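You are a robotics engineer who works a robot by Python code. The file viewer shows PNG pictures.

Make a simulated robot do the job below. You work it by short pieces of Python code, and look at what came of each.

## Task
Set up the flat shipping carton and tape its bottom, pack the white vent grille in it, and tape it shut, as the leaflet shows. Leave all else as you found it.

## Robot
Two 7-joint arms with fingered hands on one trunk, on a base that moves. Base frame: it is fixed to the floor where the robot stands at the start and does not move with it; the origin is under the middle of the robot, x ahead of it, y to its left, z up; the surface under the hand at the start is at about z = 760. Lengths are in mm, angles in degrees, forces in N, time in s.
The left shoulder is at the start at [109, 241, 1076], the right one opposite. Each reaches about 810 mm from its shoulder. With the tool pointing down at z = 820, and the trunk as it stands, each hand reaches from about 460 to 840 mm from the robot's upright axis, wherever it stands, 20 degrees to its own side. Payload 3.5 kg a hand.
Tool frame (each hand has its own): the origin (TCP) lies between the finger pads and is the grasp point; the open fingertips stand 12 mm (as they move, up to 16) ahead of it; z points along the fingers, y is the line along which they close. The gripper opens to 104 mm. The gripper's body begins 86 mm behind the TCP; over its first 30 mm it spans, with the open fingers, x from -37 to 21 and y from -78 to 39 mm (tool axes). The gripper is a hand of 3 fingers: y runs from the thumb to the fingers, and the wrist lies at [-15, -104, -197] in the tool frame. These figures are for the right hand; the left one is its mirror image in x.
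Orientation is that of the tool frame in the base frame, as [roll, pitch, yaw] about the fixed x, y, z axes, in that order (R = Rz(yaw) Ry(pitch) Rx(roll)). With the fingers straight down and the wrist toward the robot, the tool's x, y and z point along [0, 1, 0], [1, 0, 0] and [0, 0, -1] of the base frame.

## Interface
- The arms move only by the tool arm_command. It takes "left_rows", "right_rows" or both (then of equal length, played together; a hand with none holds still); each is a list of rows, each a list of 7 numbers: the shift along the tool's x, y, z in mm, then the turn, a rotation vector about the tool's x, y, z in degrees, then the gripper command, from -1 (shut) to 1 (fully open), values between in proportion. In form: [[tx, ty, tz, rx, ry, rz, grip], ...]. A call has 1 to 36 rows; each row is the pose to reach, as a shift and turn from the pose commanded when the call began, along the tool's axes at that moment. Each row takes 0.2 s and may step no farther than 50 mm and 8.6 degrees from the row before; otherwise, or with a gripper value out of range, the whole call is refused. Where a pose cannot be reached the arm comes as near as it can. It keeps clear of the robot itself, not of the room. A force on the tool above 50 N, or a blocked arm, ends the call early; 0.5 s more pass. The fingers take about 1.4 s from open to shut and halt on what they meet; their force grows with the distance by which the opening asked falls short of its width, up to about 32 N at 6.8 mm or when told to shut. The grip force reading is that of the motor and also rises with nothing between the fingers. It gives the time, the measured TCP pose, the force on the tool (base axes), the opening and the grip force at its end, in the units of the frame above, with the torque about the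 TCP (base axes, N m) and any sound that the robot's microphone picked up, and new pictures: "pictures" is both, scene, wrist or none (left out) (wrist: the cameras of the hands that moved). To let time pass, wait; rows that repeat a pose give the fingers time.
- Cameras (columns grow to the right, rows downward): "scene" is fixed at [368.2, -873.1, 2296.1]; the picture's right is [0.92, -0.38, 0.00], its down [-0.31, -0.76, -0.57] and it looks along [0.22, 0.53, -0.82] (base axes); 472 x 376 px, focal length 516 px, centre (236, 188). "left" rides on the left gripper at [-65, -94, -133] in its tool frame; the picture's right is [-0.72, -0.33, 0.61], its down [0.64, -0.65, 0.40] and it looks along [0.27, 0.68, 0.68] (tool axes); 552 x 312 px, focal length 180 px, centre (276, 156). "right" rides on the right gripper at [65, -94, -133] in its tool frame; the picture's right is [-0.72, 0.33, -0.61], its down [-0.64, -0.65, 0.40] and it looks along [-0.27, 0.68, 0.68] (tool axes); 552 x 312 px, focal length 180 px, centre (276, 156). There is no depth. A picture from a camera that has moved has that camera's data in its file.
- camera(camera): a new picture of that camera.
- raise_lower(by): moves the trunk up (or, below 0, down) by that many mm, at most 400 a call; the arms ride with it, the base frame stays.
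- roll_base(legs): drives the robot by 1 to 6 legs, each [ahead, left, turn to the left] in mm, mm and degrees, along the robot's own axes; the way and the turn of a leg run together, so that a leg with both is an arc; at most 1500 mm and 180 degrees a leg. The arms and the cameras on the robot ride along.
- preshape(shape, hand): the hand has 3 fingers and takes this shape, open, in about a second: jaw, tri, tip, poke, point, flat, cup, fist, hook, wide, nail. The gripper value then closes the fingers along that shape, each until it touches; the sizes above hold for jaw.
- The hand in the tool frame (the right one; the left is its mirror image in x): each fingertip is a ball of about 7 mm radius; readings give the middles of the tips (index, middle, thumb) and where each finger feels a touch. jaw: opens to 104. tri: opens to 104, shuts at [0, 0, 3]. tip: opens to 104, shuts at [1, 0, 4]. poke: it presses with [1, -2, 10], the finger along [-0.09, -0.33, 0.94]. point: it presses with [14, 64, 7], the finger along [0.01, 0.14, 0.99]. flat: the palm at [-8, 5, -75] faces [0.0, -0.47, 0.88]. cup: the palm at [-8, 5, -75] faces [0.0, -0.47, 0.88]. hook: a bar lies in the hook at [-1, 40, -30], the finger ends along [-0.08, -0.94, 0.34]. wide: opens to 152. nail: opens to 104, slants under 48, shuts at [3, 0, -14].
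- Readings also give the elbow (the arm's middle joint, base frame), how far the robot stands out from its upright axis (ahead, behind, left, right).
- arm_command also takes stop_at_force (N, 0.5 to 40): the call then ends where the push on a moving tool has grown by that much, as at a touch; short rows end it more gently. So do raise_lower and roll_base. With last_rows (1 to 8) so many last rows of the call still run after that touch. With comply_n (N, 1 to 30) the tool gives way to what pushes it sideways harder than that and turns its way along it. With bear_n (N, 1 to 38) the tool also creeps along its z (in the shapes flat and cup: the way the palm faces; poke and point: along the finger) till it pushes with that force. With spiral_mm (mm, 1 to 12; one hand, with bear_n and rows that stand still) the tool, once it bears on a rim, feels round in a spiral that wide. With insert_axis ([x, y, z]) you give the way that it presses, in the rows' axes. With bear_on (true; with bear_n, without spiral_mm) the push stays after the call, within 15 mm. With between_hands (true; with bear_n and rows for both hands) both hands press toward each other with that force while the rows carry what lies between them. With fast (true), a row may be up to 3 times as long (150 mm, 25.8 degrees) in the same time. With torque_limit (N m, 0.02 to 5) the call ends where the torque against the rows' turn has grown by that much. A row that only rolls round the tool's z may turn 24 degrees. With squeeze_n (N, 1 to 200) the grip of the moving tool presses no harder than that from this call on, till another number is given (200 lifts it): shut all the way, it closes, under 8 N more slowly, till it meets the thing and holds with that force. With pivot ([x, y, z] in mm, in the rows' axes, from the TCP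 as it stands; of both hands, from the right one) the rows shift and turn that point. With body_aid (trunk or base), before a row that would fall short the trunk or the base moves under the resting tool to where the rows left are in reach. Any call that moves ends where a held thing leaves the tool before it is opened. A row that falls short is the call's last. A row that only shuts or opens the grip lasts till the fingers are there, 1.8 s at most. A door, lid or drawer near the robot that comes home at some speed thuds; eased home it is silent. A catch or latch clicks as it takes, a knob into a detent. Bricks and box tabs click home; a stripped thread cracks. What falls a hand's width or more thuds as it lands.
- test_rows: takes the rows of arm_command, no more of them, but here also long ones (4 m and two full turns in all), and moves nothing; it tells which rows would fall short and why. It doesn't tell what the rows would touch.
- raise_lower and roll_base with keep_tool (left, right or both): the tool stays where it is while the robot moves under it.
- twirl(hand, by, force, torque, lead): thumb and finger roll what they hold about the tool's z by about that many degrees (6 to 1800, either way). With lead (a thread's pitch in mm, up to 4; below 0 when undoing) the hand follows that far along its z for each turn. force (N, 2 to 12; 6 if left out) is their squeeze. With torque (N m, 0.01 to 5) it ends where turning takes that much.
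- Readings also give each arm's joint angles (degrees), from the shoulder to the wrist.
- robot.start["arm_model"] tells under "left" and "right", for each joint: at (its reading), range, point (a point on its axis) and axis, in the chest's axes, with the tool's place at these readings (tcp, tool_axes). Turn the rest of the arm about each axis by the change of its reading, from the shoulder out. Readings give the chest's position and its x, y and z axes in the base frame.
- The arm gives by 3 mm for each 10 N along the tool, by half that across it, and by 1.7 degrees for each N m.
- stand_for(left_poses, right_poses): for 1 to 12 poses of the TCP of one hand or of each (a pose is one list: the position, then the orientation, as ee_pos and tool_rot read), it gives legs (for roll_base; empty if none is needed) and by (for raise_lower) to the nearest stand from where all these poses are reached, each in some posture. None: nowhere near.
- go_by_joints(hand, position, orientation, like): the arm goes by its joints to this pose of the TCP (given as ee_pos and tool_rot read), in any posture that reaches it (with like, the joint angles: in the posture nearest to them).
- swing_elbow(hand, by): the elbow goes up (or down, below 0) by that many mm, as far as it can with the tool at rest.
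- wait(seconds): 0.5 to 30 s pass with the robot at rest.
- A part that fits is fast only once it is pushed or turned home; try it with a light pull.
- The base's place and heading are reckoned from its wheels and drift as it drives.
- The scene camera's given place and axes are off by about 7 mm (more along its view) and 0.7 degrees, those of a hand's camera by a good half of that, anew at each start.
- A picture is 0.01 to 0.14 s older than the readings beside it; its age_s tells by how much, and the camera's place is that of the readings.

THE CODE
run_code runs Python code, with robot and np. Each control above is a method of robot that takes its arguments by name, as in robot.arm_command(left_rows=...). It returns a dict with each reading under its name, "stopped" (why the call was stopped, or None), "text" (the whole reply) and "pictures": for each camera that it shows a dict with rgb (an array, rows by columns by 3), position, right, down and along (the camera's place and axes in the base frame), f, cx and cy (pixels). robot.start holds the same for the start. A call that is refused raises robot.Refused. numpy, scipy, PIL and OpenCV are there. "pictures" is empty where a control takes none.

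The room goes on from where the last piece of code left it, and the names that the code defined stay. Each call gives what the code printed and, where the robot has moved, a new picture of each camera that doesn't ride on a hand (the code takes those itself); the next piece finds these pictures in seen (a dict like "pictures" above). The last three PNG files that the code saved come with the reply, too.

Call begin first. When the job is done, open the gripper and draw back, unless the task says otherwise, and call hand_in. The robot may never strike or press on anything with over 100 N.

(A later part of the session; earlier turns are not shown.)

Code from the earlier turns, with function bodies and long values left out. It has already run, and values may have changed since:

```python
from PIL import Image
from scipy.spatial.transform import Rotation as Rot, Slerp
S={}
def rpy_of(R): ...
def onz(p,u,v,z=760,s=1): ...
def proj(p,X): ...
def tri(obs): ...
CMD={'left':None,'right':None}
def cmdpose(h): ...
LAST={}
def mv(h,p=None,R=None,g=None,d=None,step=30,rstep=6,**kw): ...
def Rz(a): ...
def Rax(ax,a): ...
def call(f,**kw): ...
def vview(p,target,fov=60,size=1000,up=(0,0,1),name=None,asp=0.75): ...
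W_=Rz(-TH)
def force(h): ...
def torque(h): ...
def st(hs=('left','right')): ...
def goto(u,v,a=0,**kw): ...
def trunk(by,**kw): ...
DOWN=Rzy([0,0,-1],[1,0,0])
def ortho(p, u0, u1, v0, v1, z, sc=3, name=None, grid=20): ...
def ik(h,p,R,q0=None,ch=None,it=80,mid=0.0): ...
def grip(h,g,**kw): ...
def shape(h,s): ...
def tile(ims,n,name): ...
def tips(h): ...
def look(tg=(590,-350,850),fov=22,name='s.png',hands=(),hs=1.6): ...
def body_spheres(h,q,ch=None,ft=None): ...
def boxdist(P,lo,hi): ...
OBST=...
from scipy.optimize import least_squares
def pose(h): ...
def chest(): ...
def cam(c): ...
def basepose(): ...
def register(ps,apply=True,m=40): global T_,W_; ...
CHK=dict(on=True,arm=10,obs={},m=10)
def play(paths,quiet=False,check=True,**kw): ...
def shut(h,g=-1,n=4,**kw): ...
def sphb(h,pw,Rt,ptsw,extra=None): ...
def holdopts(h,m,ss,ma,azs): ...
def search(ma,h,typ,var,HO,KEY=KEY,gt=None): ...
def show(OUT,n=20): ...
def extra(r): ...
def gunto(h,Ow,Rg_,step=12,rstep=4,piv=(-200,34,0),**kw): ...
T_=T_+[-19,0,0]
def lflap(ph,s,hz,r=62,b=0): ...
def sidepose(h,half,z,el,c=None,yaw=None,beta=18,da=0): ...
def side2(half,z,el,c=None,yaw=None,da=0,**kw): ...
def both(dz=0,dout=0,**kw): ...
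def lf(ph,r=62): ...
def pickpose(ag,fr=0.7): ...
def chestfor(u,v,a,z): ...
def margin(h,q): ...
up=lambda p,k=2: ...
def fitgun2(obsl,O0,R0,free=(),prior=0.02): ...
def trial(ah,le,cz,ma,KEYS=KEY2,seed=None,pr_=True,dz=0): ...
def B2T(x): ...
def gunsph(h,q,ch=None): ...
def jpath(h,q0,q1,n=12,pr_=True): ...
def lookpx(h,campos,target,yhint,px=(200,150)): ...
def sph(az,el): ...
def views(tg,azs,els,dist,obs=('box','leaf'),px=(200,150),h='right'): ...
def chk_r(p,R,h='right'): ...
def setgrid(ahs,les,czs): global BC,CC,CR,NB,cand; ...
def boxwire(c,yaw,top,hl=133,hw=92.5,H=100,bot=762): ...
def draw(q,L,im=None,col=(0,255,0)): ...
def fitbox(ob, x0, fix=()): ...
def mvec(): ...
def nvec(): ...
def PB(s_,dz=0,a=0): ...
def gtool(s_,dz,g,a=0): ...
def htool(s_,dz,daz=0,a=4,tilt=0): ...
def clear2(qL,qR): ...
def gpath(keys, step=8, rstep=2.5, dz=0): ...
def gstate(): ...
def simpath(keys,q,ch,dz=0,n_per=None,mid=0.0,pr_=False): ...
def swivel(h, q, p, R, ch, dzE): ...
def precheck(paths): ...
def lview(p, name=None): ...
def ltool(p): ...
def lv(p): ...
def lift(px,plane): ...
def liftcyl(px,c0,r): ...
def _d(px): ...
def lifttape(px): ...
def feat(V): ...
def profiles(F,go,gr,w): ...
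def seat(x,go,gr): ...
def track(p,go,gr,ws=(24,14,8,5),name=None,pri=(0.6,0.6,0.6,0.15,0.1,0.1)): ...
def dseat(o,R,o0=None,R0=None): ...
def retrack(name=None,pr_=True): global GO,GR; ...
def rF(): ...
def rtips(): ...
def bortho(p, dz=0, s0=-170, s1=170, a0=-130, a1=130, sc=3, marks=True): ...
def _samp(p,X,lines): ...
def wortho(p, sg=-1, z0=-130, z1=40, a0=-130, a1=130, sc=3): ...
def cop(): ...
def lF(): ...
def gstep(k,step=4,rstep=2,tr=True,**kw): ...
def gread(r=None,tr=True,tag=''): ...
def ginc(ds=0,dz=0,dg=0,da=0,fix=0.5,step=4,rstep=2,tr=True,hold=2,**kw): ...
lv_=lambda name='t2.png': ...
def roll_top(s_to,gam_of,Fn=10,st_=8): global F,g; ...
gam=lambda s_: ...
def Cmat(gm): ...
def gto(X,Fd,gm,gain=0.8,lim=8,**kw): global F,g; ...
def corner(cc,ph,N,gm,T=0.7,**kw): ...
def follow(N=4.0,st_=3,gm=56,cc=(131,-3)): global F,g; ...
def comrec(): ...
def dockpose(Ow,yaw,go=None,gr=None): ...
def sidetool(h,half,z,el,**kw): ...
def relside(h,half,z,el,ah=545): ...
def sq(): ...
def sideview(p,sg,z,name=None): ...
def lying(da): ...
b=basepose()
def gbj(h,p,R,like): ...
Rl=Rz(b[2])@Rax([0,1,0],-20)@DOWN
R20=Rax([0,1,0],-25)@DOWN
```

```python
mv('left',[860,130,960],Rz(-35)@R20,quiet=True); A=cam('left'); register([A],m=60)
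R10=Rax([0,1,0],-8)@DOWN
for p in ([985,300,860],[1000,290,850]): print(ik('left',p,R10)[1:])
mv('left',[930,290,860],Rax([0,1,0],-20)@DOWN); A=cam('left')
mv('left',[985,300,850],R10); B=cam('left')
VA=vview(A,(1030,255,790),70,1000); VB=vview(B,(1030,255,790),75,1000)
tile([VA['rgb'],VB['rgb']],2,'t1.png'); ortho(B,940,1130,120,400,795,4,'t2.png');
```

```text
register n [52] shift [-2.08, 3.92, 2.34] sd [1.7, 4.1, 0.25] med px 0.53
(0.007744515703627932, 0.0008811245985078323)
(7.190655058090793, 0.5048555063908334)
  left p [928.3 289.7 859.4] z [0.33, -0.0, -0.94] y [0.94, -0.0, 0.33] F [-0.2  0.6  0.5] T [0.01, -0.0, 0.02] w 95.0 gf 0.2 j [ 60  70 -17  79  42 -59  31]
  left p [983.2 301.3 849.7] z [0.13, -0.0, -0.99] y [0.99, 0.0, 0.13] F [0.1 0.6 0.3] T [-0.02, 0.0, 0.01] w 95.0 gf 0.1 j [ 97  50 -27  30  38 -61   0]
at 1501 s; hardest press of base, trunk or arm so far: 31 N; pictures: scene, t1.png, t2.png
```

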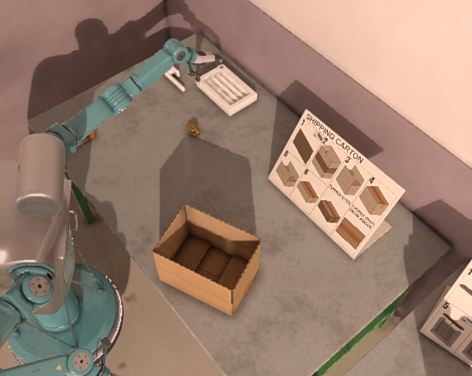

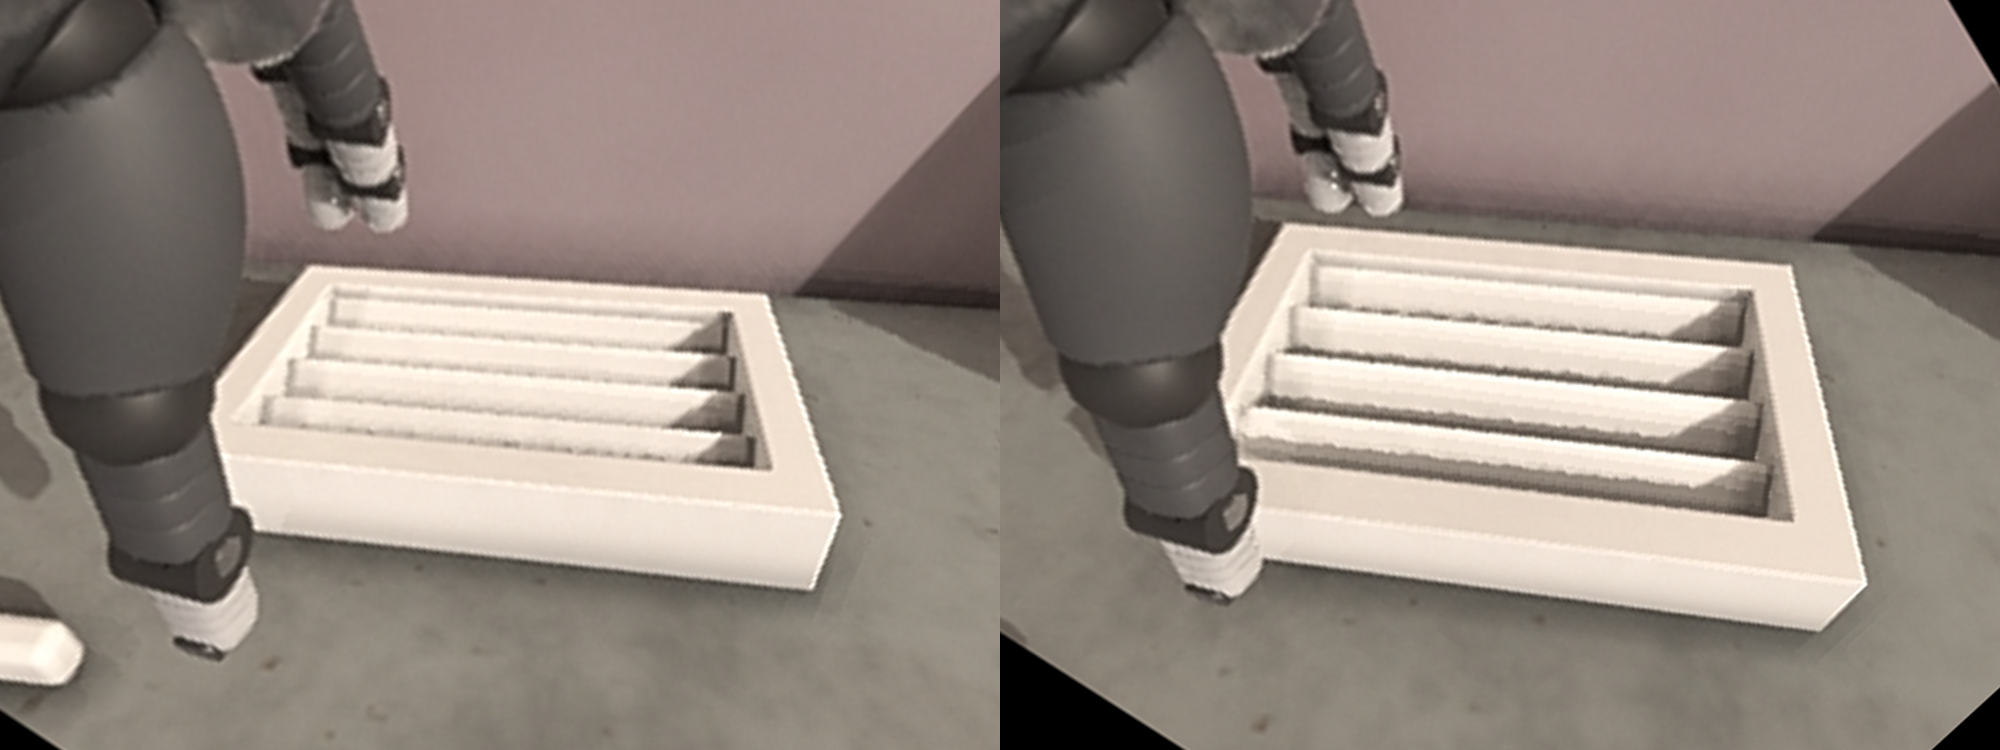

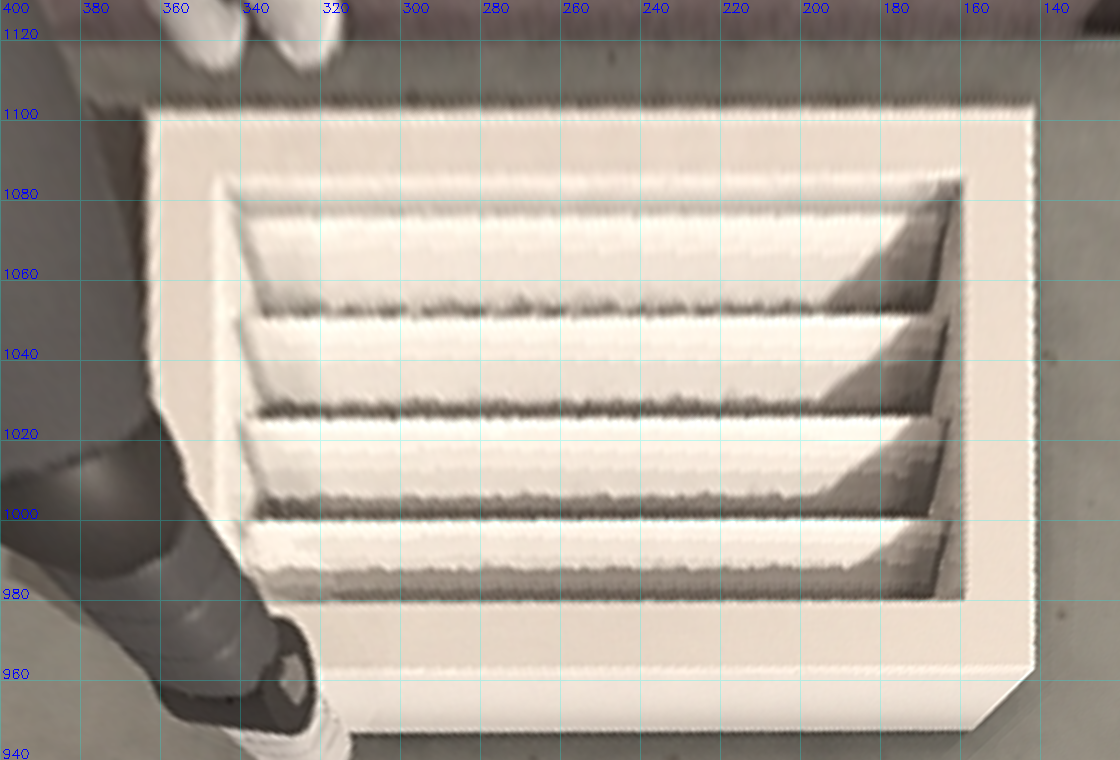

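```python
for n,a,b_ in(('nr',(838,515),(865,582)),('fr',(768,294),(790,265)),('fl',(306,265),(283,225)),('nr bottom',(812,590),(818,631)),('inner nr',(772,469),(793,520)),('s1',(753,437),(769,465)),('s2',(741,393),(760,403)),('s3',(735,356),(752,350)),('s4',(729,314),(748,292)),('s2 left',(289,359),(272,352)),('s3 left',(313,326),(293,306))):
    print(n,tri([(VA,*a),(VB,*b_)]))
print(onz(VB,818,631,762),onz(VA,812,590,762),B['position'])
bp=basepose(); print(bp)
for db,cz in(((0,0),1003),((0,0),950),((20,20),1003),((20,20),960)):
    ch=chestfor(bp[0]+db[0],bp[1]+db[1],bp[2],cz); print(db,cz,[(np.round(q).tolist(),round(e1)) for q,e1,_ in [ik('left',[995,252,z],Rax([0,1,0],-6)@DOWN,None,ch) for z in(830,784)]])
print(np.round(chest()[0]),np.round(chestfor(*bp,1003)[0]))
```

```text
nr (array([963.8, 141. , 794.6]), [0.6, 0.6])
fr (array([1102.8,  141. ,  796. ]), [1.3, 1.3])
fl (array([1093. ,  358.9,  800.9]), [0.0, 0.0])
nr bottom (array([961.9, 141.5, 760.9]), [1.2, 1.2])
inner nr (array([979.8, 158.8, 796.7]), [0.8, 0.8])
s1 (array([1003.4,  160.5,  790.3]), [1.1, 1.1])
s2 (array([1028.7,  161.2,  791.4]), [0.7, 0.7])
s3 (array([1055.1,  160.6,  791.2]), [1.1, 1.1])
s4 (array([1084.7,  160. ,  794.3]), [0.9, 0.9])
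s2 left (array([1030.6,  344.2,  788.8]), [0.7, 0.7])
s3 left (array([1053.7,  342.5,  791.5]), [0.1, 0.1])
[961.2 143.3 762. ] [961.4 140.7 762. ] [873.8 233.3 972. ]
[ 37.7  94.7 -32.5]
(0, 0) 1003 [([110.0, 37.0, -30.0, 4.0, 32.0, -51.0, -4.0], 8), ([104.0, 38.0, -32.0, 5.0, 38.0, -47.0, -4.0], 9)]
(0, 0) 950 [([110.0, 44.0, -30.0, 23.0, 33.0, -64.0, 2.0], 0), ([101.0, 46.0, -28.0, 29.0, 35.0, -62.0, 4.0], 0)]
(20, 20) 1003 [([94.0, 45.0, -29.0, 36.0, 34.0, -64.0, 11.0], 0), ([88.0, 45.0, -28.0, 36.0, 35.0, -59.0, 12.0], 0)]
(20, 20) 960 [([98.0, 48.0, -29.0, 44.0, 34.0, -71.0, 12.0], 0), ([91.0, 49.0, -27.0, 46.0, 36.0, -67.0, 14.0], 0)]
[ 141.   29. 1003.] [ 137.   31. 1003.]
at 1501 s; hardest press of base, trunk or arm so far: 31 N; pictures: none, as the robot has not moved
```

```python
mv('left',[940,270,860],Rax([0,1,0],-15)@DOWN,quiet=True)
p0,R0=pose('right'); print(p0)
best=None
for cp in ([300,-520,1010],[260,-560,1000],[200,-560,950]):
  for ya in range(-90,136,30):
    for ye in (-60,-30,0,30):
        p,R=lookpx('right',cp,(290,150,780),sph(ya,ye),(130,156)); q,e1,e2_=ik('right',p,R,it=30)
        if e1>3 or e2_>2: continue
        P,r,t=body_spheres('right',q); db=min((boxdist(P,*b_)-r).min() for b_ in (CHK['obs']['box'],OBST['table']))
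        sc_=min(db,margin('right',q)*4,50)-0.1*np.degrees(np.linalg.norm(Rot.from_matrix(R0.T@R).as_rotvec()))
        if best is None or sc_>best[0]: best=(sc_,cp,ya,ye,db,np.round(q),p,R)
print(best and best[:7])
s=cam('scene'); vview(s,(280,150,800),25,1000,name='s.png');
```

```text
[ 104.7 -562.6  833.8]
(np.float64(39.1650285927176), [200, -560, 950], 60, -60, np.float64(133.62926896305012), array([ -20.,  108.,   12.,   83.,  151., -101.,   28.]), array([ 134.7, -436. ,  844.6]))
at 1505 s; hardest press of base, trunk or arm so far: 31 N; pictures: scene, s.png
```

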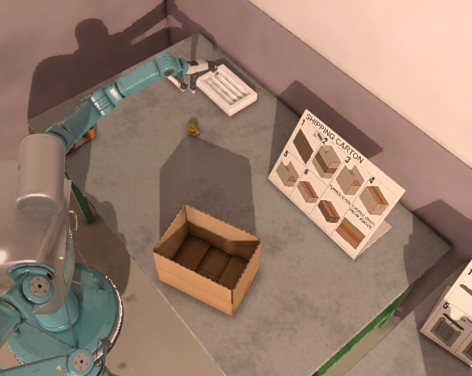

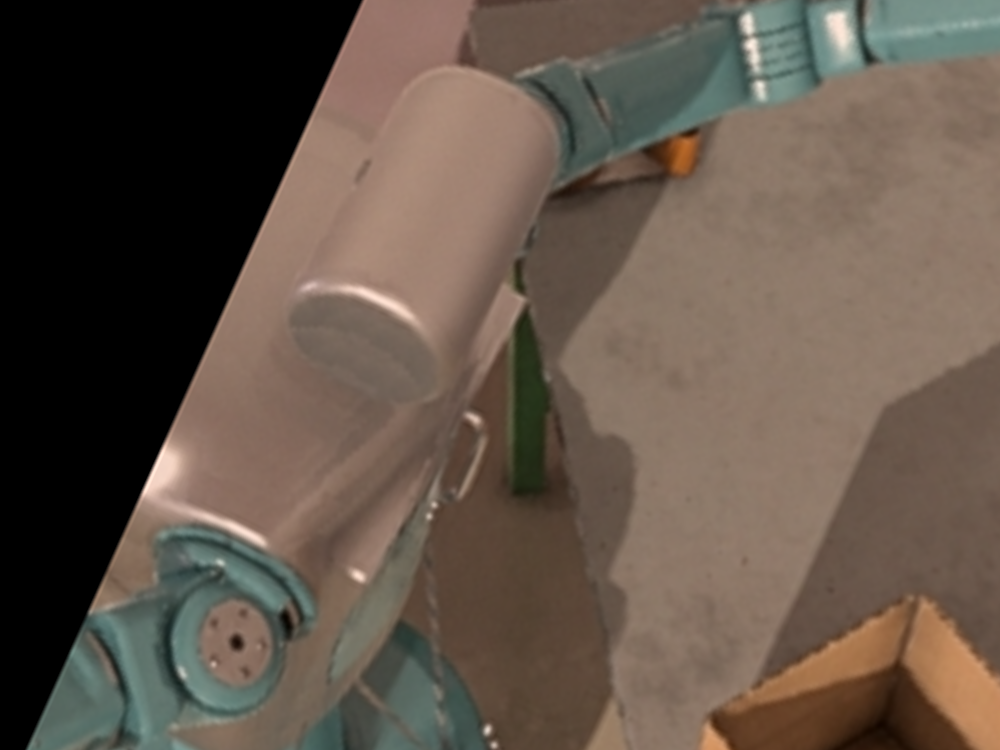

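```python
trunk(-42,keep_tool='left')
RA=Rax([0,1,0],-7)@DOWN
def gval(w): return w/52.-1
mv('left',[994,251.5,835],RA,g=gval(81)); mv('left',[994,251.5,812],RA,step=6)
print(np.round(tips('left'),1)); A=cam('left')
q=vview(A,(1000,251,790),60,1000); ft=tips('left')
Image.fromarray(draw(q,[[(963,141,795),(1103,141,795),(1103,362,795),(963,362,795),(963,141,795)],[(1030,160,791),(1030,344,791)],[(1055,160,791),(1055,344,791)]]+[[t,t-[0,0,28]] for t in ft])).save('t1.png')
```

```text
chest [163.1  13.9 961.1] [-53.0, 701.0]
  left p [993.3 250.9 835. ] z [0.12, 0.0, -0.99] y [0.99, -0.0, 0.12] F [-0.8 -0.2  0.2] T [-0.01, -0.02, -0.02] w 79.7 gf 0.1 j [102  48 -28  37  35 -68   6]
  left p [995.6 250.4 811.9] z [0.13, 0.0, -0.99] y [0.99, 0.0, 0.13] F [ 0.4  0.4 -0.2] T [-0.03, 0.03, -0.01] w 79.7 gf 0.1 j [ 98  49 -27  38  36 -66   7]
[[1043.5  244.1  814.3]
 [1043.7  261.1  814.1]
 [ 947.2  249.1  802.4]]
at 1511 s; hardest press of base, trunk or arm so far: 31 N; pictures: scene, t1.png
```

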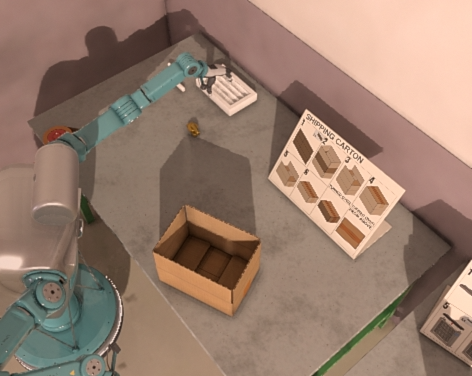

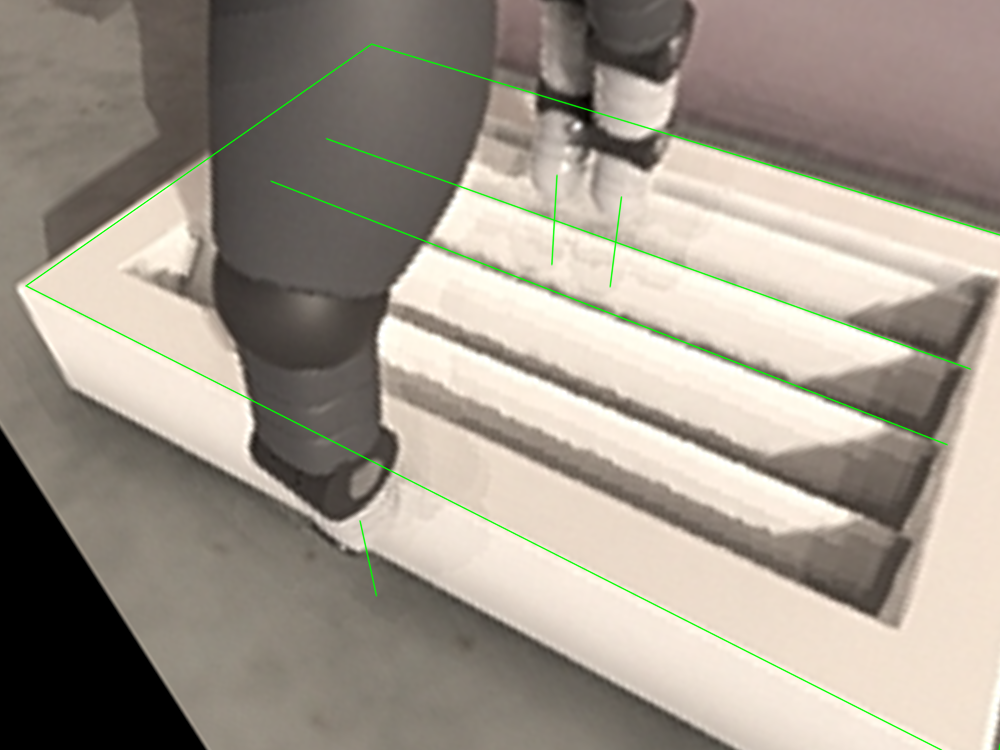

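```python
mv('left',[991.5,251.5,796],RA,step=5,quiet=True,stop_at_force=3); print(np.round(tips('left'),1),force('left'))
r=mv('left',[991.5,251.5,783],RA,step=2,quiet=True,stop_at_force=2.5); print(np.round(tips('left'),1),force('left'),S['left_touch'] if 'left_touch' in r else None)
```

```text
[[1040.4  244.2  798.7]
 [1040.6  261.2  798.5]
 [ 944.2  249.1  786.6]] [-0.1 -0.4 -0.1]
   >> stopped in row 7 (left hand): the force on the tool changed by as much as was asked; the commanded pose now lies on the row's line, as far along as the tool got
[[1039.   243.   788.6]
 [1040.2  260.   788.4]
 [ 943.7  248.   776.5]] [-0.7  0.7  0.5] [[-10.5, 51.5, 10.6], None, None]
at 1514 s; hardest press of base, trunk or arm so far: 31 N; pictures: scene
```

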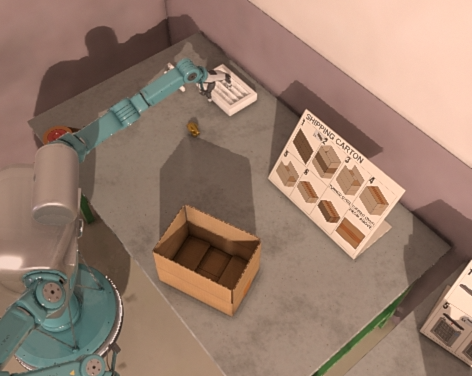

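```python
p,R=cmdpose('left')
play({'left':[(p+[2,0,-1],R,gval(74))]*3+[(p+[3,0,-2.5],R,gval(69))]*3},quiet=True); print(np.round(tips('left'),1),force('left'),S['left_gripper_width'])
shut('left'); print(np.round(tips('left'),1),force('left'))
mv('left',d=[-3,0,12],step=4); print(S['left_touch'],np.round(tips('left'),1))
A=cam('left'); vview(A,(1000,251,795),80,1000,name='t1.png');
```

```text
[[1036.3  243.9  784. ]
 [1035.7  261.6  784.4]
 [ 951.5  250.4  774.2]] [0.4 0.  0. ] 69.3
  grip 46.2 32.0 [[-4.7, 32.4, 3.5], [11.9, 30.6, 2.9], [1.0, -36.5, 3.0]] [[-6.0, 37.3, -10.7], [11.2, 26.9, -0.2], [0.2, -32.5, 3.3]]
[[1028.4  246.7  783.6]
 [1026.5  263.3  784. ]
 [ 959.9  252.3  775.8]] [0.2 0.7 0.2]
  left p [993.5 250.2 794.3] z [0.12, 0.0, -0.99] y [0.99, 0.0, 0.12] F [-0.1 -0.5 -4.4] T [-0.0, 0.17, -0.04] w 46.0 gf 32.6 j [ 95  50 -26  40  36 -65   9]
[[-6.9, 36.1, -11.0], [10.6, 27.3, -0.1], [-0.1, -31.8, 3.0]] [[1026.6  244.6  795.7]
 [1024.2  262.1  795.1]
 [ 957.6  251.1  786.9]]
at 1520 s; hardest press of base, trunk or arm so far: 31 N; pictures: scene, t1.png
```

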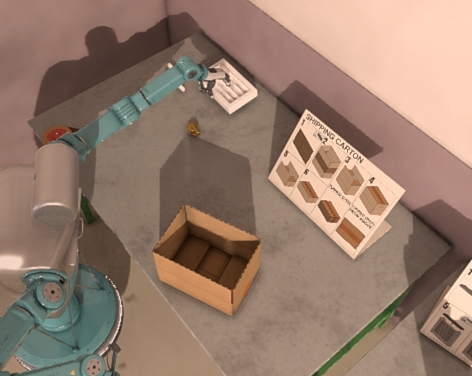

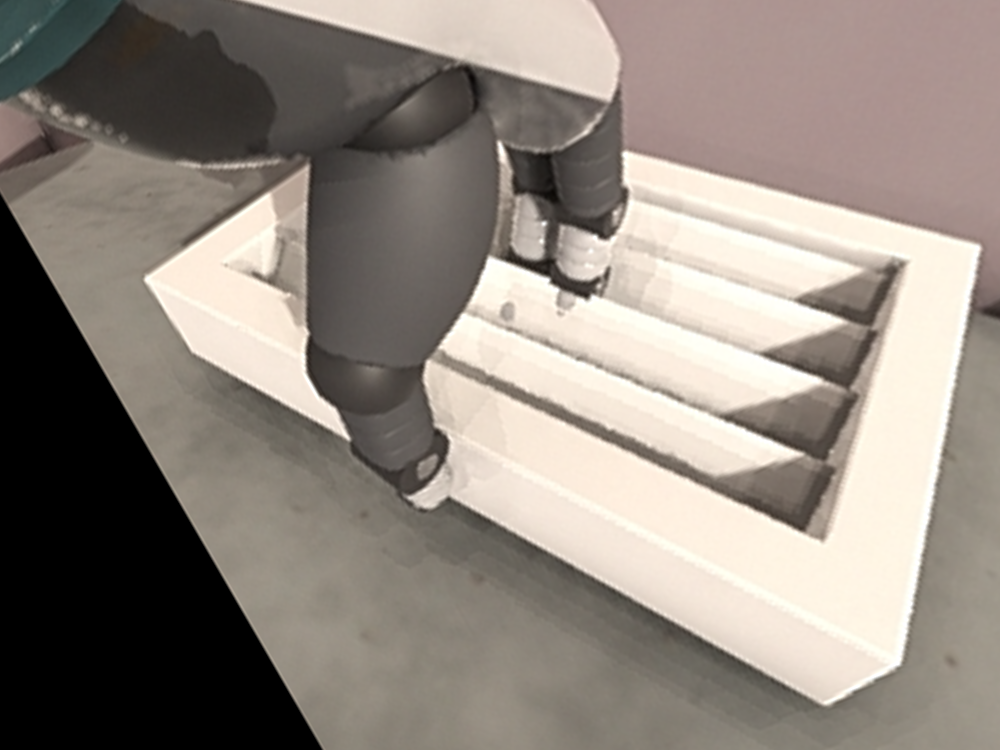

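```python
GRL=dict(hw=70,hl=110.5,h=33)
def grwire(c,R):
    f=lambda a,b_,z: c+R@np.array([a,b_,z],float); L=[]
    for z,hw,hl in((0,70,110.5),(-33,70,110.5),(0,52.5,93)): L.append([f(-hw,-hl,z),f(hw,-hl,z),f(hw,hl,z),f(-hw,hl,z),f(-hw,-hl,z)])
    for a in(-70,70):
        for b_ in(-110.5,110.5): L.append([f(a,b_,0),f(a,b_,-33)])
    for a in(-29,-3,22,48): L.append([f(a,-92,-4),f(a,92,-4)])
    return L
def fitgr(ob,c0,R0,pri=0.02):
    rs=lambda x: np.concatenate([(proj(q,c0+x[:3]+Rot.from_rotvec(np.radians(x[3:])).as_matrix()@R0@np.array(k,float))-px)*np.linalg.norm(c0-q['position'])/q['f'] for q,k,px in ob]+[x*pri])
    s_=least_squares(rs,np.zeros(6),loss='soft_l1'); print('res',np.round(s_.fun[:-6],1),'x',np.round(s_.x,1)); return c0+s_.x[:3],Rot.from_rotvec(np.radians(s_.x[3:])).as_matrix()@R0
q=vview(A,(1000,251,795),80,1000)
gc,gR=fitgr([(q,(-70,-110.5,0),(900,663)),(q,(70,-110.5,0),(980,245)),(q,(-70,110.5,0),(144,277)),(q,(-70,-110.5,-33),(828,703)),(q,(-70,110.5,-33),(192,352)),(q,(-52.5,-93,0),(826,541)),(q,(52.5,-93,0),(907,260))],np.array([1033,251.5,807.]),np.eye(3))
p,R=pose('left'); HO_=R.T@(gc-p); HR_=R.T@gR; print(gc,HO_,np.round(HR_,2))
mv('left',d=[-20,0,60],step=12,quiet=True); mv('left',d=[-130,-20,50],step=20)
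A=cam('left'); p,R=pose('left'); q=vview(A,p+R@HO_,85,1000); Image.fromarray(draw(q,grwire(p+R@HO_,R@HR_))).save('t1.png')
```

```text
res [ 0.   0.3 -0.3  0.   0.4  0.4  1.2 -0.1 -0.4 -1.4 -0.8  0.   0.  -0.1] x [ 0.6 -0.3  9.5  1.5 -7.2 -1.2]
[1033.6  251.2  816.5] [  1.   42.5 -17.2] [[-0.  1. -0.]
 [ 1.  0. -0.]
 [-0. -0. -1.]]
  left p [841.7 229.6 905.9] z [0.12, 0.0, -0.99] y [0.99, -0.0, 0.12] F [-1.1  0.4 -3.7] T [0.01, 0.17, -0.02] w 45.8 gf 31.7 j [ 79  68 -16  95  48 -97  34]
at 1524 s; hardest press of base, trunk or arm so far: 31 N; pictures: scene, t1.png
```

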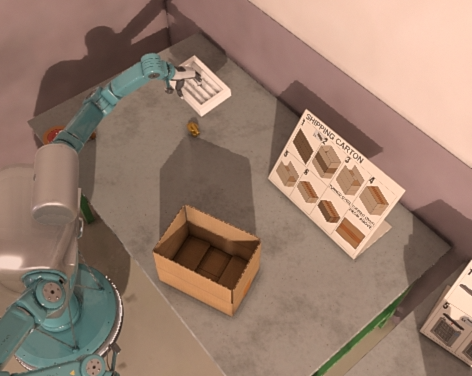

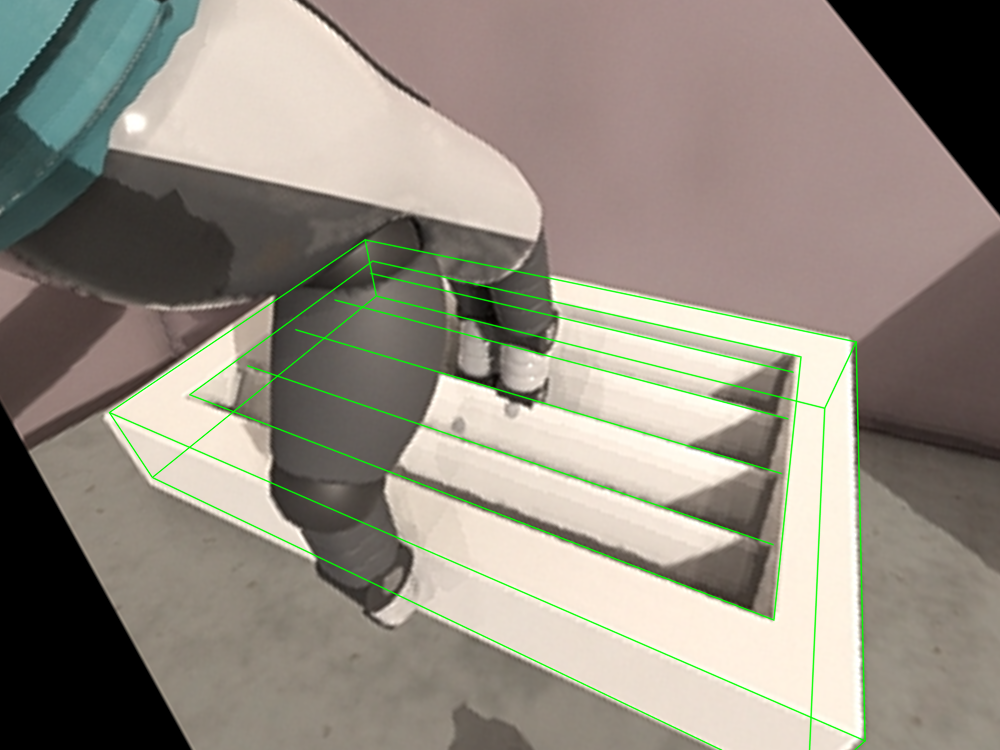

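```python
trunk(120,keep_tool='left'); mv('left',[740,120,950],Rz(-25)@RA,step=20,quiet=True); trunk(140,keep_tool='left')
mv('left',[600,-40,1020],Rz(-60)@RA,step=20); st()
GC=np.array([540,110,795.]); 
for hd,bv,cz in((0,60,1220),(0,100,1220),(0,100,1280),(0,100,1160)):
    ch=chestfor(0,bv,hd,cz); RL=Rz(-90)@HR_.T; pL=GC-RL@HO_
    RB=Rz(90)@Rax([0,1,0],6)@DOWN; pB=GC+Rz(-90)@np.array([-38,0,-12.])
    o=[]
    for h,p,R in(('left',pL,RL),('right',pB,RB)):
        for dz in(0,150):
            q,e1,e2_=ik(h,p+[0,0,dz],R,np.array([60,50,-40,90,70,-80,0.]),ch,mid=0.3); P,r,t=body_spheres(h,q,ch)
            o.append((np.round(q).tolist(),round(e1),[round((boxdist(P,*CHK['obs'][k])-r).min()) for k in('box','gun')]))
    print(hd,bv,cz,o)
```

```text
chest [ 119.4   42.2 1078.5] [-175.0, 579.0]
chest [  78.3   70.3 1218.7] [-315.0, 439.0]
  left p [ 600.6  -39.8 1020.5] z [0.06, -0.11, -0.99] y [0.5, -0.86, 0.12] F [-0.3 -0.6 -4.6] T [0.14, 0.08, 0.01] w 44.2 gf 32.2 j [ 56  43 -38 110  53 -77  19]
  left p [ 600.6  -39.8 1020.5] z [0.06, -0.11, -0.99] y [0.5, -0.86, 0.12] F [-0.3 -0.6 -4.6] T [0.14, 0.08, 0.01] w 44.2 gf 32.2 j [ 56  43 -38 110  53 -77  19]
  right p [ 111.9 -568.3 1037.7] z [0.04, -0.26, -0.97] y [0.39, -0.89, 0.25] F [-0.2 -0.2  0.7] T [0.01, 0.01, 0.03] w 102.9 gf 0.2 j [ 44 105 -48 129  39 -62  83]
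0 60 1220 [([56.0, 14.0, -55.0, 48.0, 84.0, -67.0, -73.0], 0, [295, 105]), ([66.0, 24.0, -57.0, 71.0, 89.0, -77.0, -53.0], 0, [295, 171]), ([65.0, -14.0, -70.0, 23.0, 83.0, -57.0, -66.0], 19, [113, 126]), ([77.0, -6.0, -68.0, 45.0, 83.0, -71.0, -46.0], 0, [135, 159])]
0 100 1220 [([57.0, 9.0, -57.0, 45.0, 82.0, -65.0, -71.0], 0, [295, 105]), ([67.0, 19.0, -59.0, 69.0, 86.0, -76.0, -50.0], 0, [295, 171]), ([67.0, -14.0, -67.0, 14.0, 87.0, -59.0, -75.0], 0, [147, 125]), ([75.0, 2.0, -66.0, 54.0, 82.0, -73.0, -45.0], 0, [122, 159])]
0 100 1280 [([53.0, 1.0, -59.0, 24.0, 89.0, -59.0, -87.0], 26, [295, 110]), ([61.0, 12.0, -58.0, 52.0, 85.0, -72.0, -62.0], 0, [295, 171]), ([55.0, -11.0, -66.0, 20.0, 81.0, -55.0, -74.0], 54, [152, 126]), ([68.0, -7.0, -65.0, 32.0, 82.0, -68.0, -61.0], 0, [193, 159])]
0 100 1160 [([61.0, 18.0, -58.0, 67.0, 81.0, -69.0, -55.0], 0, [295, 105]), ([76.0, 23.0, -59.0, 80.0, 90.0, -79.0, -40.0], 0, [295, 171]), ([68.0, 1.0, -66.0, 54.0, 75.0, -67.0, -48.0], 0, [29, 125]), ([84.0, 6.0, -67.0, 66.0, 85.0, -77.0, -35.0], 0, [80, 159])]
at 1535 s; hardest press of base, trunk or arm so far: 31 N; pictures: scene
```

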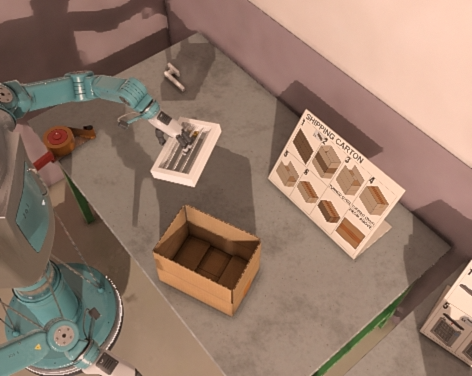

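```python
GC=np.array([540,70,795.]); GY=-105
def grto(h,c,yaw,**kw):
    Rt=Rz(yaw)@HR_.T; return mv(h,np.array(c,float)-Rt@HO_,Rt,**kw)
grto('left',GC+[0,0,150],GY,step=20); grto('left',GC+[0,0,25],GY,step=15)
A=cam('left'); p,R=pose('left'); q=vview(A,p+R@HO_,85,1000); Image.fromarray(draw(q,grwire(p+R@HO_,R@HR_))).save('t1.png')
for dz in (10,6,3,0,-2,-4):
    grto('left',GC+[0,0,dz],GY,step=3,quiet=True,stop_at_force=7); call('wait',seconds=0.5); F=W_@np.array(S['left_mean force']); print(dz,np.round(F,1),np.round(torque('left'),2))
    if F[2]>-0.8: break
```

```text
left p [549.1 111.6 930.6] z [-0.02, 0.01, -1.0] y [-0.24, -0.97, -0.01] F [ 0.1  0.3 -3.6] T [0.2, -0.02, 0.0] w 44.2 gf 32.1 j [ 36  65 -32 108  95 -69 -44]
  left p [549.1 112.1 803.9] z [-0.02, 0.01, -1.0] y [-0.24, -0.97, -0.01] F [-0.4 -0.6 -4.6] T [0.13, -0.03, -0.01] w 44.2 gf 31.4 j [ 27  57 -37  95  89 -60 -58]
10 [-0.  -0.  -4.3] [ 0.1 -0.   0. ]
6 [ 0.1 -0.2 -3.6] [ 0.1 -0.   0. ]
3 [ 0.5 -0.2 -3.8] [ 0.2  0.  -0. ]
0 [ 0.  -0.2 -2.9] [0.2 0.1 0. ]
-2 [-0.9 -0.5  1. ] [ 0.3 -0.  -0. ]
at 1547 s; hardest press of base, trunk or arm so far: 31 N; pictures: scene, t1.png
```

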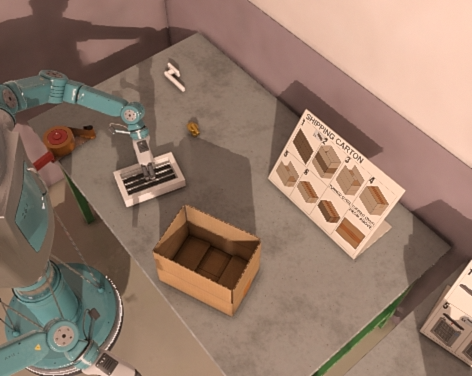

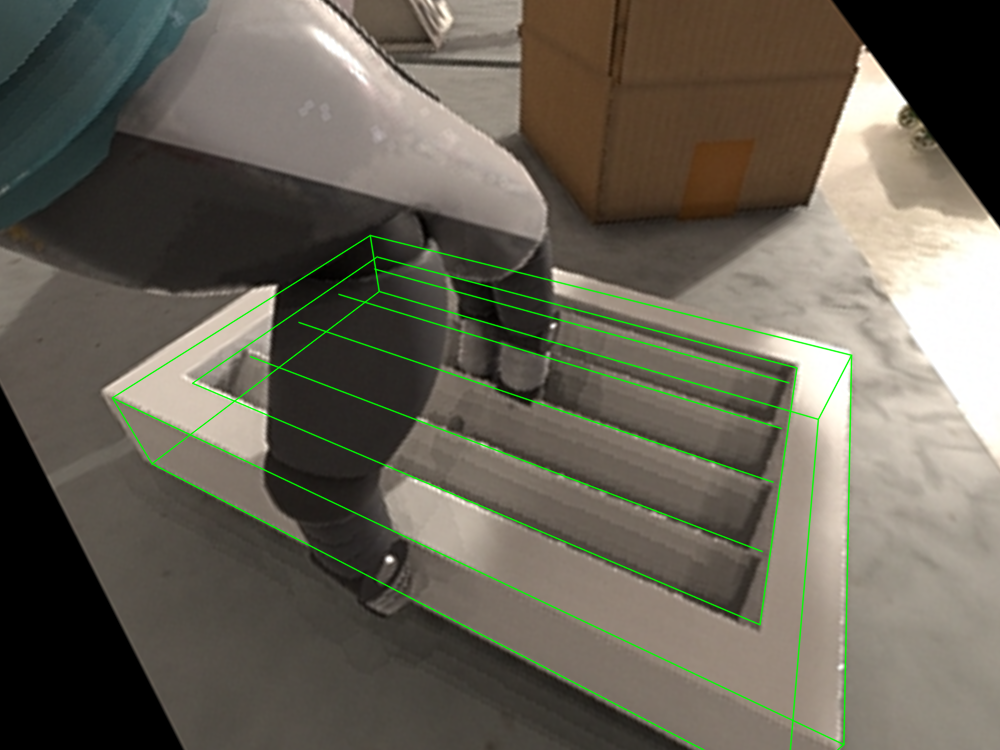

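```python
for w in (50,60,72): grip('left',gval(w)); grip('left',gval(w)); print(w,S['left_gripper_width'],np.round(force('left'),1))
p,R=pose('left')
mv('left',d=R[:,1]*2+[0,0,8],step=2,quiet=True,stop_at_force=2.5); print(np.round(force('left'),1),LAST['r']['stopped'])
mv('left',d=[0,0,20],step=4,quiet=True,stop_at_force=2.5); print(np.round(force('left'),1),LAST['r']['stopped'])
A=cam('left'); q=vview(A,GC,85,1000); Image.fromarray(draw(q,grwire(GC,Rz(GY)))).save('t1.png')
```

```text
50 51.9 [-0.1  0.8 -0.2]
60 61.1 [-0.3 -0.5  0.1]
72 73.3 [0.  2.  3.1]
[-0.5  0.1 -0.3] None
[0.3 0.8 0.5] None
at 1556 s; hardest press of base, trunk or arm so far: 31 N; pictures: scene, t1.png
```

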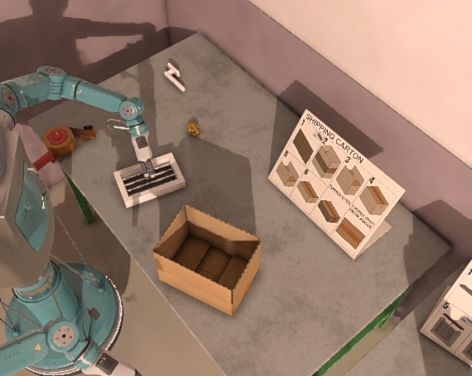

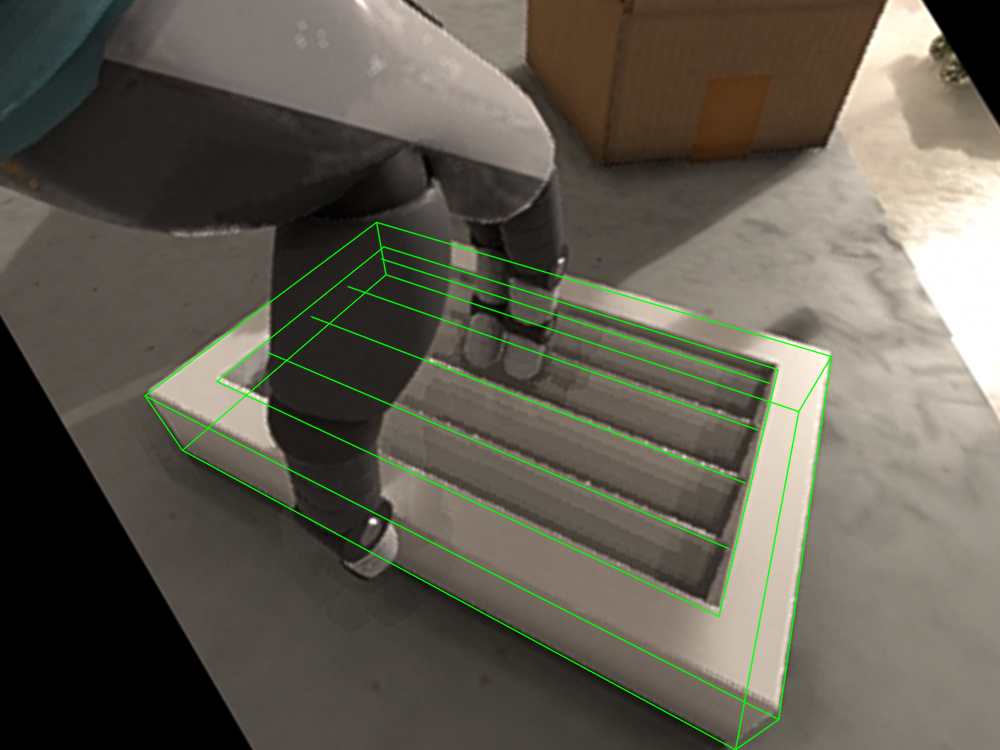

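```python
mv('left',d=[0,0,150],quiet=True); b=basepose(); mv('left',B2T([520,300,1060]),Rz(b[2])@Rax([0,1,0],-15)@DOWN)
RB=Rz(GY+180)@Rax([0,1,0],5)@DOWN; pB=GC+Rz(GY)@np.array([-34,0,-12.]); out=[]
for hd in (15,25,40):
  for bu in (-40,20):
    for bv in (-120,-50,20,90):
      for cz in (1160,1220,1270):
        ch=chestfor(bu,bv,hd,cz); q=np.array([60,40,-40,90,70,-80,0.]); mm=99; cl=999
        for dz in(220,100,0):
            q,e1,e2_=ik('right',pB+[0,0,dz],RB,q,ch,it=40,mid=0.3 if dz==220 else 0); P,r,t=body_spheres('right',q,ch); mm=min(mm,margin('right',q)-e1); cl=min(cl,(boxdist(P,*CHK['obs']['box'])-r).min())
        out.append((round(min(mm,cl/3)),round(mm),round(cl),hd,bu,bv,cz,np.round(q)))
for o in sorted(out,key=lambda o:-o[0])[:8]: print(o)
```

```text
left p [ 636.6   68.9 1060.7] z [0.22, -0.14, -0.96] y [0.81, -0.52, 0.26] F [ 0.6 -0.7 -0.8] T [0.02, -0.02, 0.02] w 71.5 gf 0.0 j [ 45  59 -26 126  41 -80  45]
(29, 29, 106, 15, -40, 90, 1270, array([ 53.,  11., -55.,  31.,  77., -50., -58.]))
(24, 42, 73, 25, -40, 20, 1270, array([ 49.,  19., -55.,  44.,  71., -48., -42.]))
(23, 42, 70, 25, -40, 90, 1270, array([ 43.,  30., -53.,  57.,  74., -49., -43.]))
(23, 41, 69, 40, -40, 90, 1270, array([ 24.,  52., -41.,  76.,  74., -43., -32.]))
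(22, 37, 66, 40, -40, -120, 1270, array([ 50.,  18., -53.,  39.,  66., -43., -29.]))
(21, 26, 63, 40, 20, 90, 1270, array([ 17.,  57., -44.,  92.,  63., -38., -14.]))
(20, 34, 59, 15, 20, 20, 1270, array([ 49.,  11., -64.,  51.,  66., -47., -34.]))
(19, 45, 57, 40, -40, 20, 1270, array([ 33.,  43., -48.,  70.,  68., -44., -26.]))
at 1561 s; hardest press of base, trunk or arm so far: 31 N; pictures: scene
```

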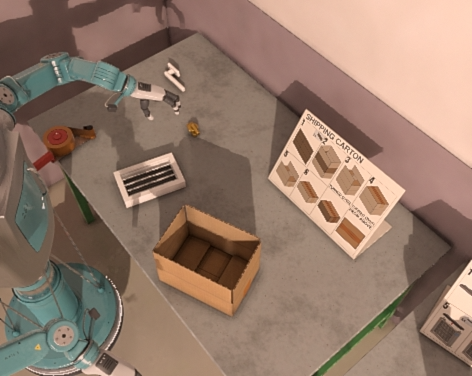

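```python
trunk(50); goto(-40,40,25); st()
b=basepose(); mv('right',B2T([520,-330,1110]),Rz(b[2])@Rax([0,1,0],-15)@DOWN,quiet=True)
A=cam('left');B=cam('right'); register([A,B],m=60)
mv('right',pB+[0,0,250],RB,g=gval(84)); mv('right',pB+[0,0,70],RB)
B=cam('right'); q=vview(B,GC,80,1000); Image.fromarray(draw(q,grwire(GC,Rz(GY)))).save('t1.png'); Image.fromarray(q['rgb']).save('t2.png')
```

```text
chest [  67.4   76.7 1271.2] [-365.0, 389.0]
base [-39.6  40.2  27.1]
  left p [ 282.8  544.1 1110.1] z [0.23, 0.12, -0.97] y [0.86, 0.44, 0.26] F [ 0.3 -0.7 -0.2] T [0.02, -0.0, -0.04] w 71.5 gf 0.0 j [ 41  53 -22 123  38 -82  39]
  right p [ 568.3 -230.5 1087. ] z [0.25, -0.09, -0.97] y [0.96, -0.11, 0.25] F [-0.4  1.   0.4] T [-0.0, -0.02, -0.01] w 102.9 gf 0.2 j [ 37 102 -43 126  39 -62  82]
register n [62] shift [1.49, 0.35, -2.53] sd [1.23, 2.72, 0.16] med px 0.18
  right p [ 548.7  100.8 1033.9] z [-0.02, -0.08, -1.0] y [0.25, 0.96, -0.09] F [-0.7 -0.6 -1.2] T [0.02, -0.01, 0.01] w 88.2 gf 13.8 j [ 67  36 -50  84  72 -77 -14]
  right p [547.  101.9 853.5] z [-0.03, -0.08, -1.0] y [0.26, 0.96, -0.09] F [ 0.4 -0.2 -0.5] T [0.02, -0.03, -0.05] w 85.5 gf 0.0 j [ 52  30 -55  68  68 -56 -28]
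at 1573 s; hardest press of base, trunk or arm so far: 31 N; pictures: scene, t1.png, t2.png
```

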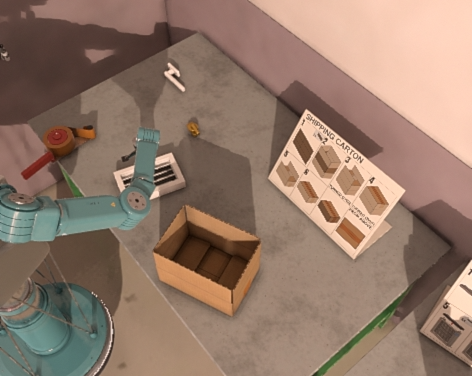

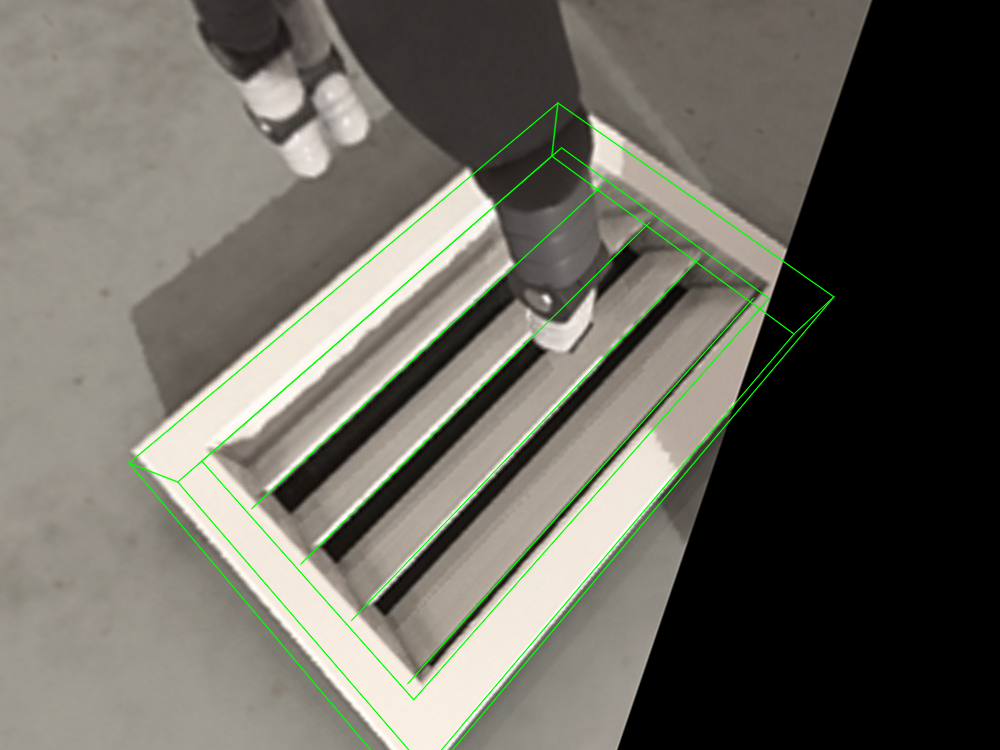

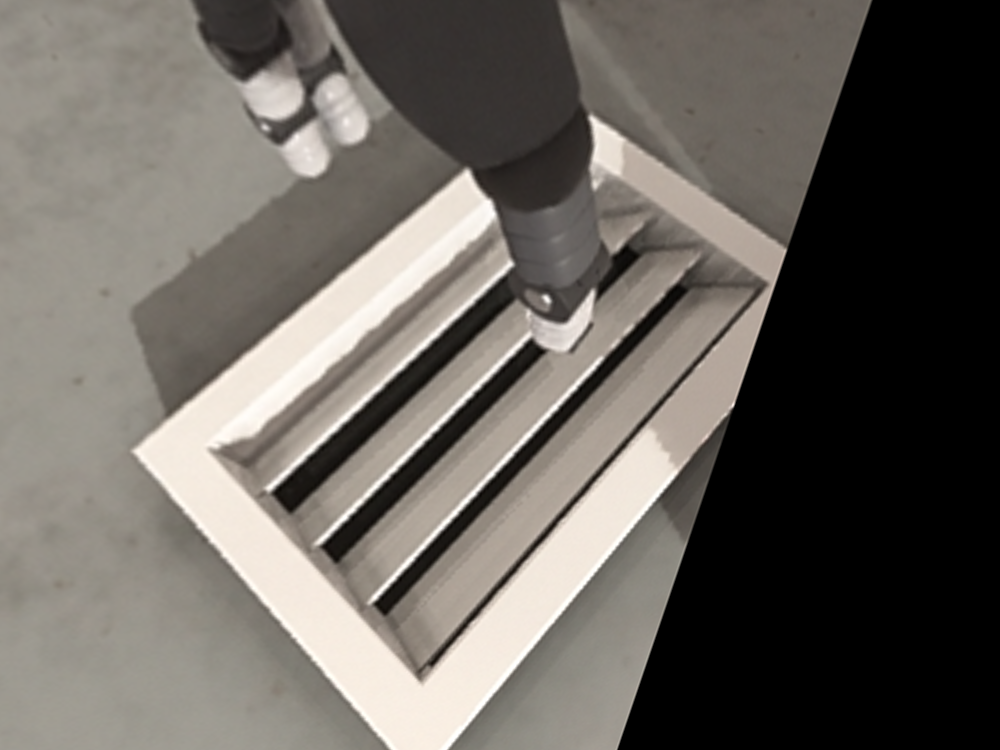

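```python
def fitgr2(ob,c0,yaw):
    rs=lambda x: np.concatenate([(proj(q,c0+[x[0],x[1],x[3]]+Rz(yaw+x[2])@np.array(k,float))-px)*np.linalg.norm(c0-q['position'])/q['f'] for q,k,px in ob]+[[x[3]*0.5]])
    s_=least_squares(rs,np.zeros(4)); print(np.round(s_.fun,1),np.round(s_.x,1)); return c0+[s_.x[0],s_.x[1],0],yaw+s_.x[2]
GC,GY=fitgr2([(q,(-70,-110.5,0),(132,453)),(q,(-52.5,-93,0),(207,447)),(q,(52.5,-93,0),(422,685)),(q,(52.5,93,0),(768,286))],GC,GY)
def gtips(h): return np.round((tips(h)-GC)@Rz(GY),1).tolist()
RB=Rz(GY+180)@Rax([0,1,0],4)@DOWN
def Bp(a,z): return GC+Rz(GY)@np.array([a,0,z])
mv('right',Bp(-39,22),RB,g=gval(81),step=8); print(gtips('right'))
```

```text
[ 0.6 -0.2 -0.2  1.1 -0.7 -0.5  0.4 -0.3  0.3] [4.4 1.2 0.5 0.6]
  right p [551.3 108.4 818.9] z [-0.02, -0.07, -1.0] y [0.25, 0.97, -0.07] F [ 0.2 -0.3  0. ] T [-0.03, -0.02, 0.0] w 79.5 gf 0.0 j [ 51  26 -54  58  70 -52 -36]
[[-84.0, -8.2, 16.9], [-85.6, 8.9, 17.2], [9.5, -2.8, 24.1]]
at 1574 s; hardest press of base, trunk or arm so far: 31 N; pictures: scene
```

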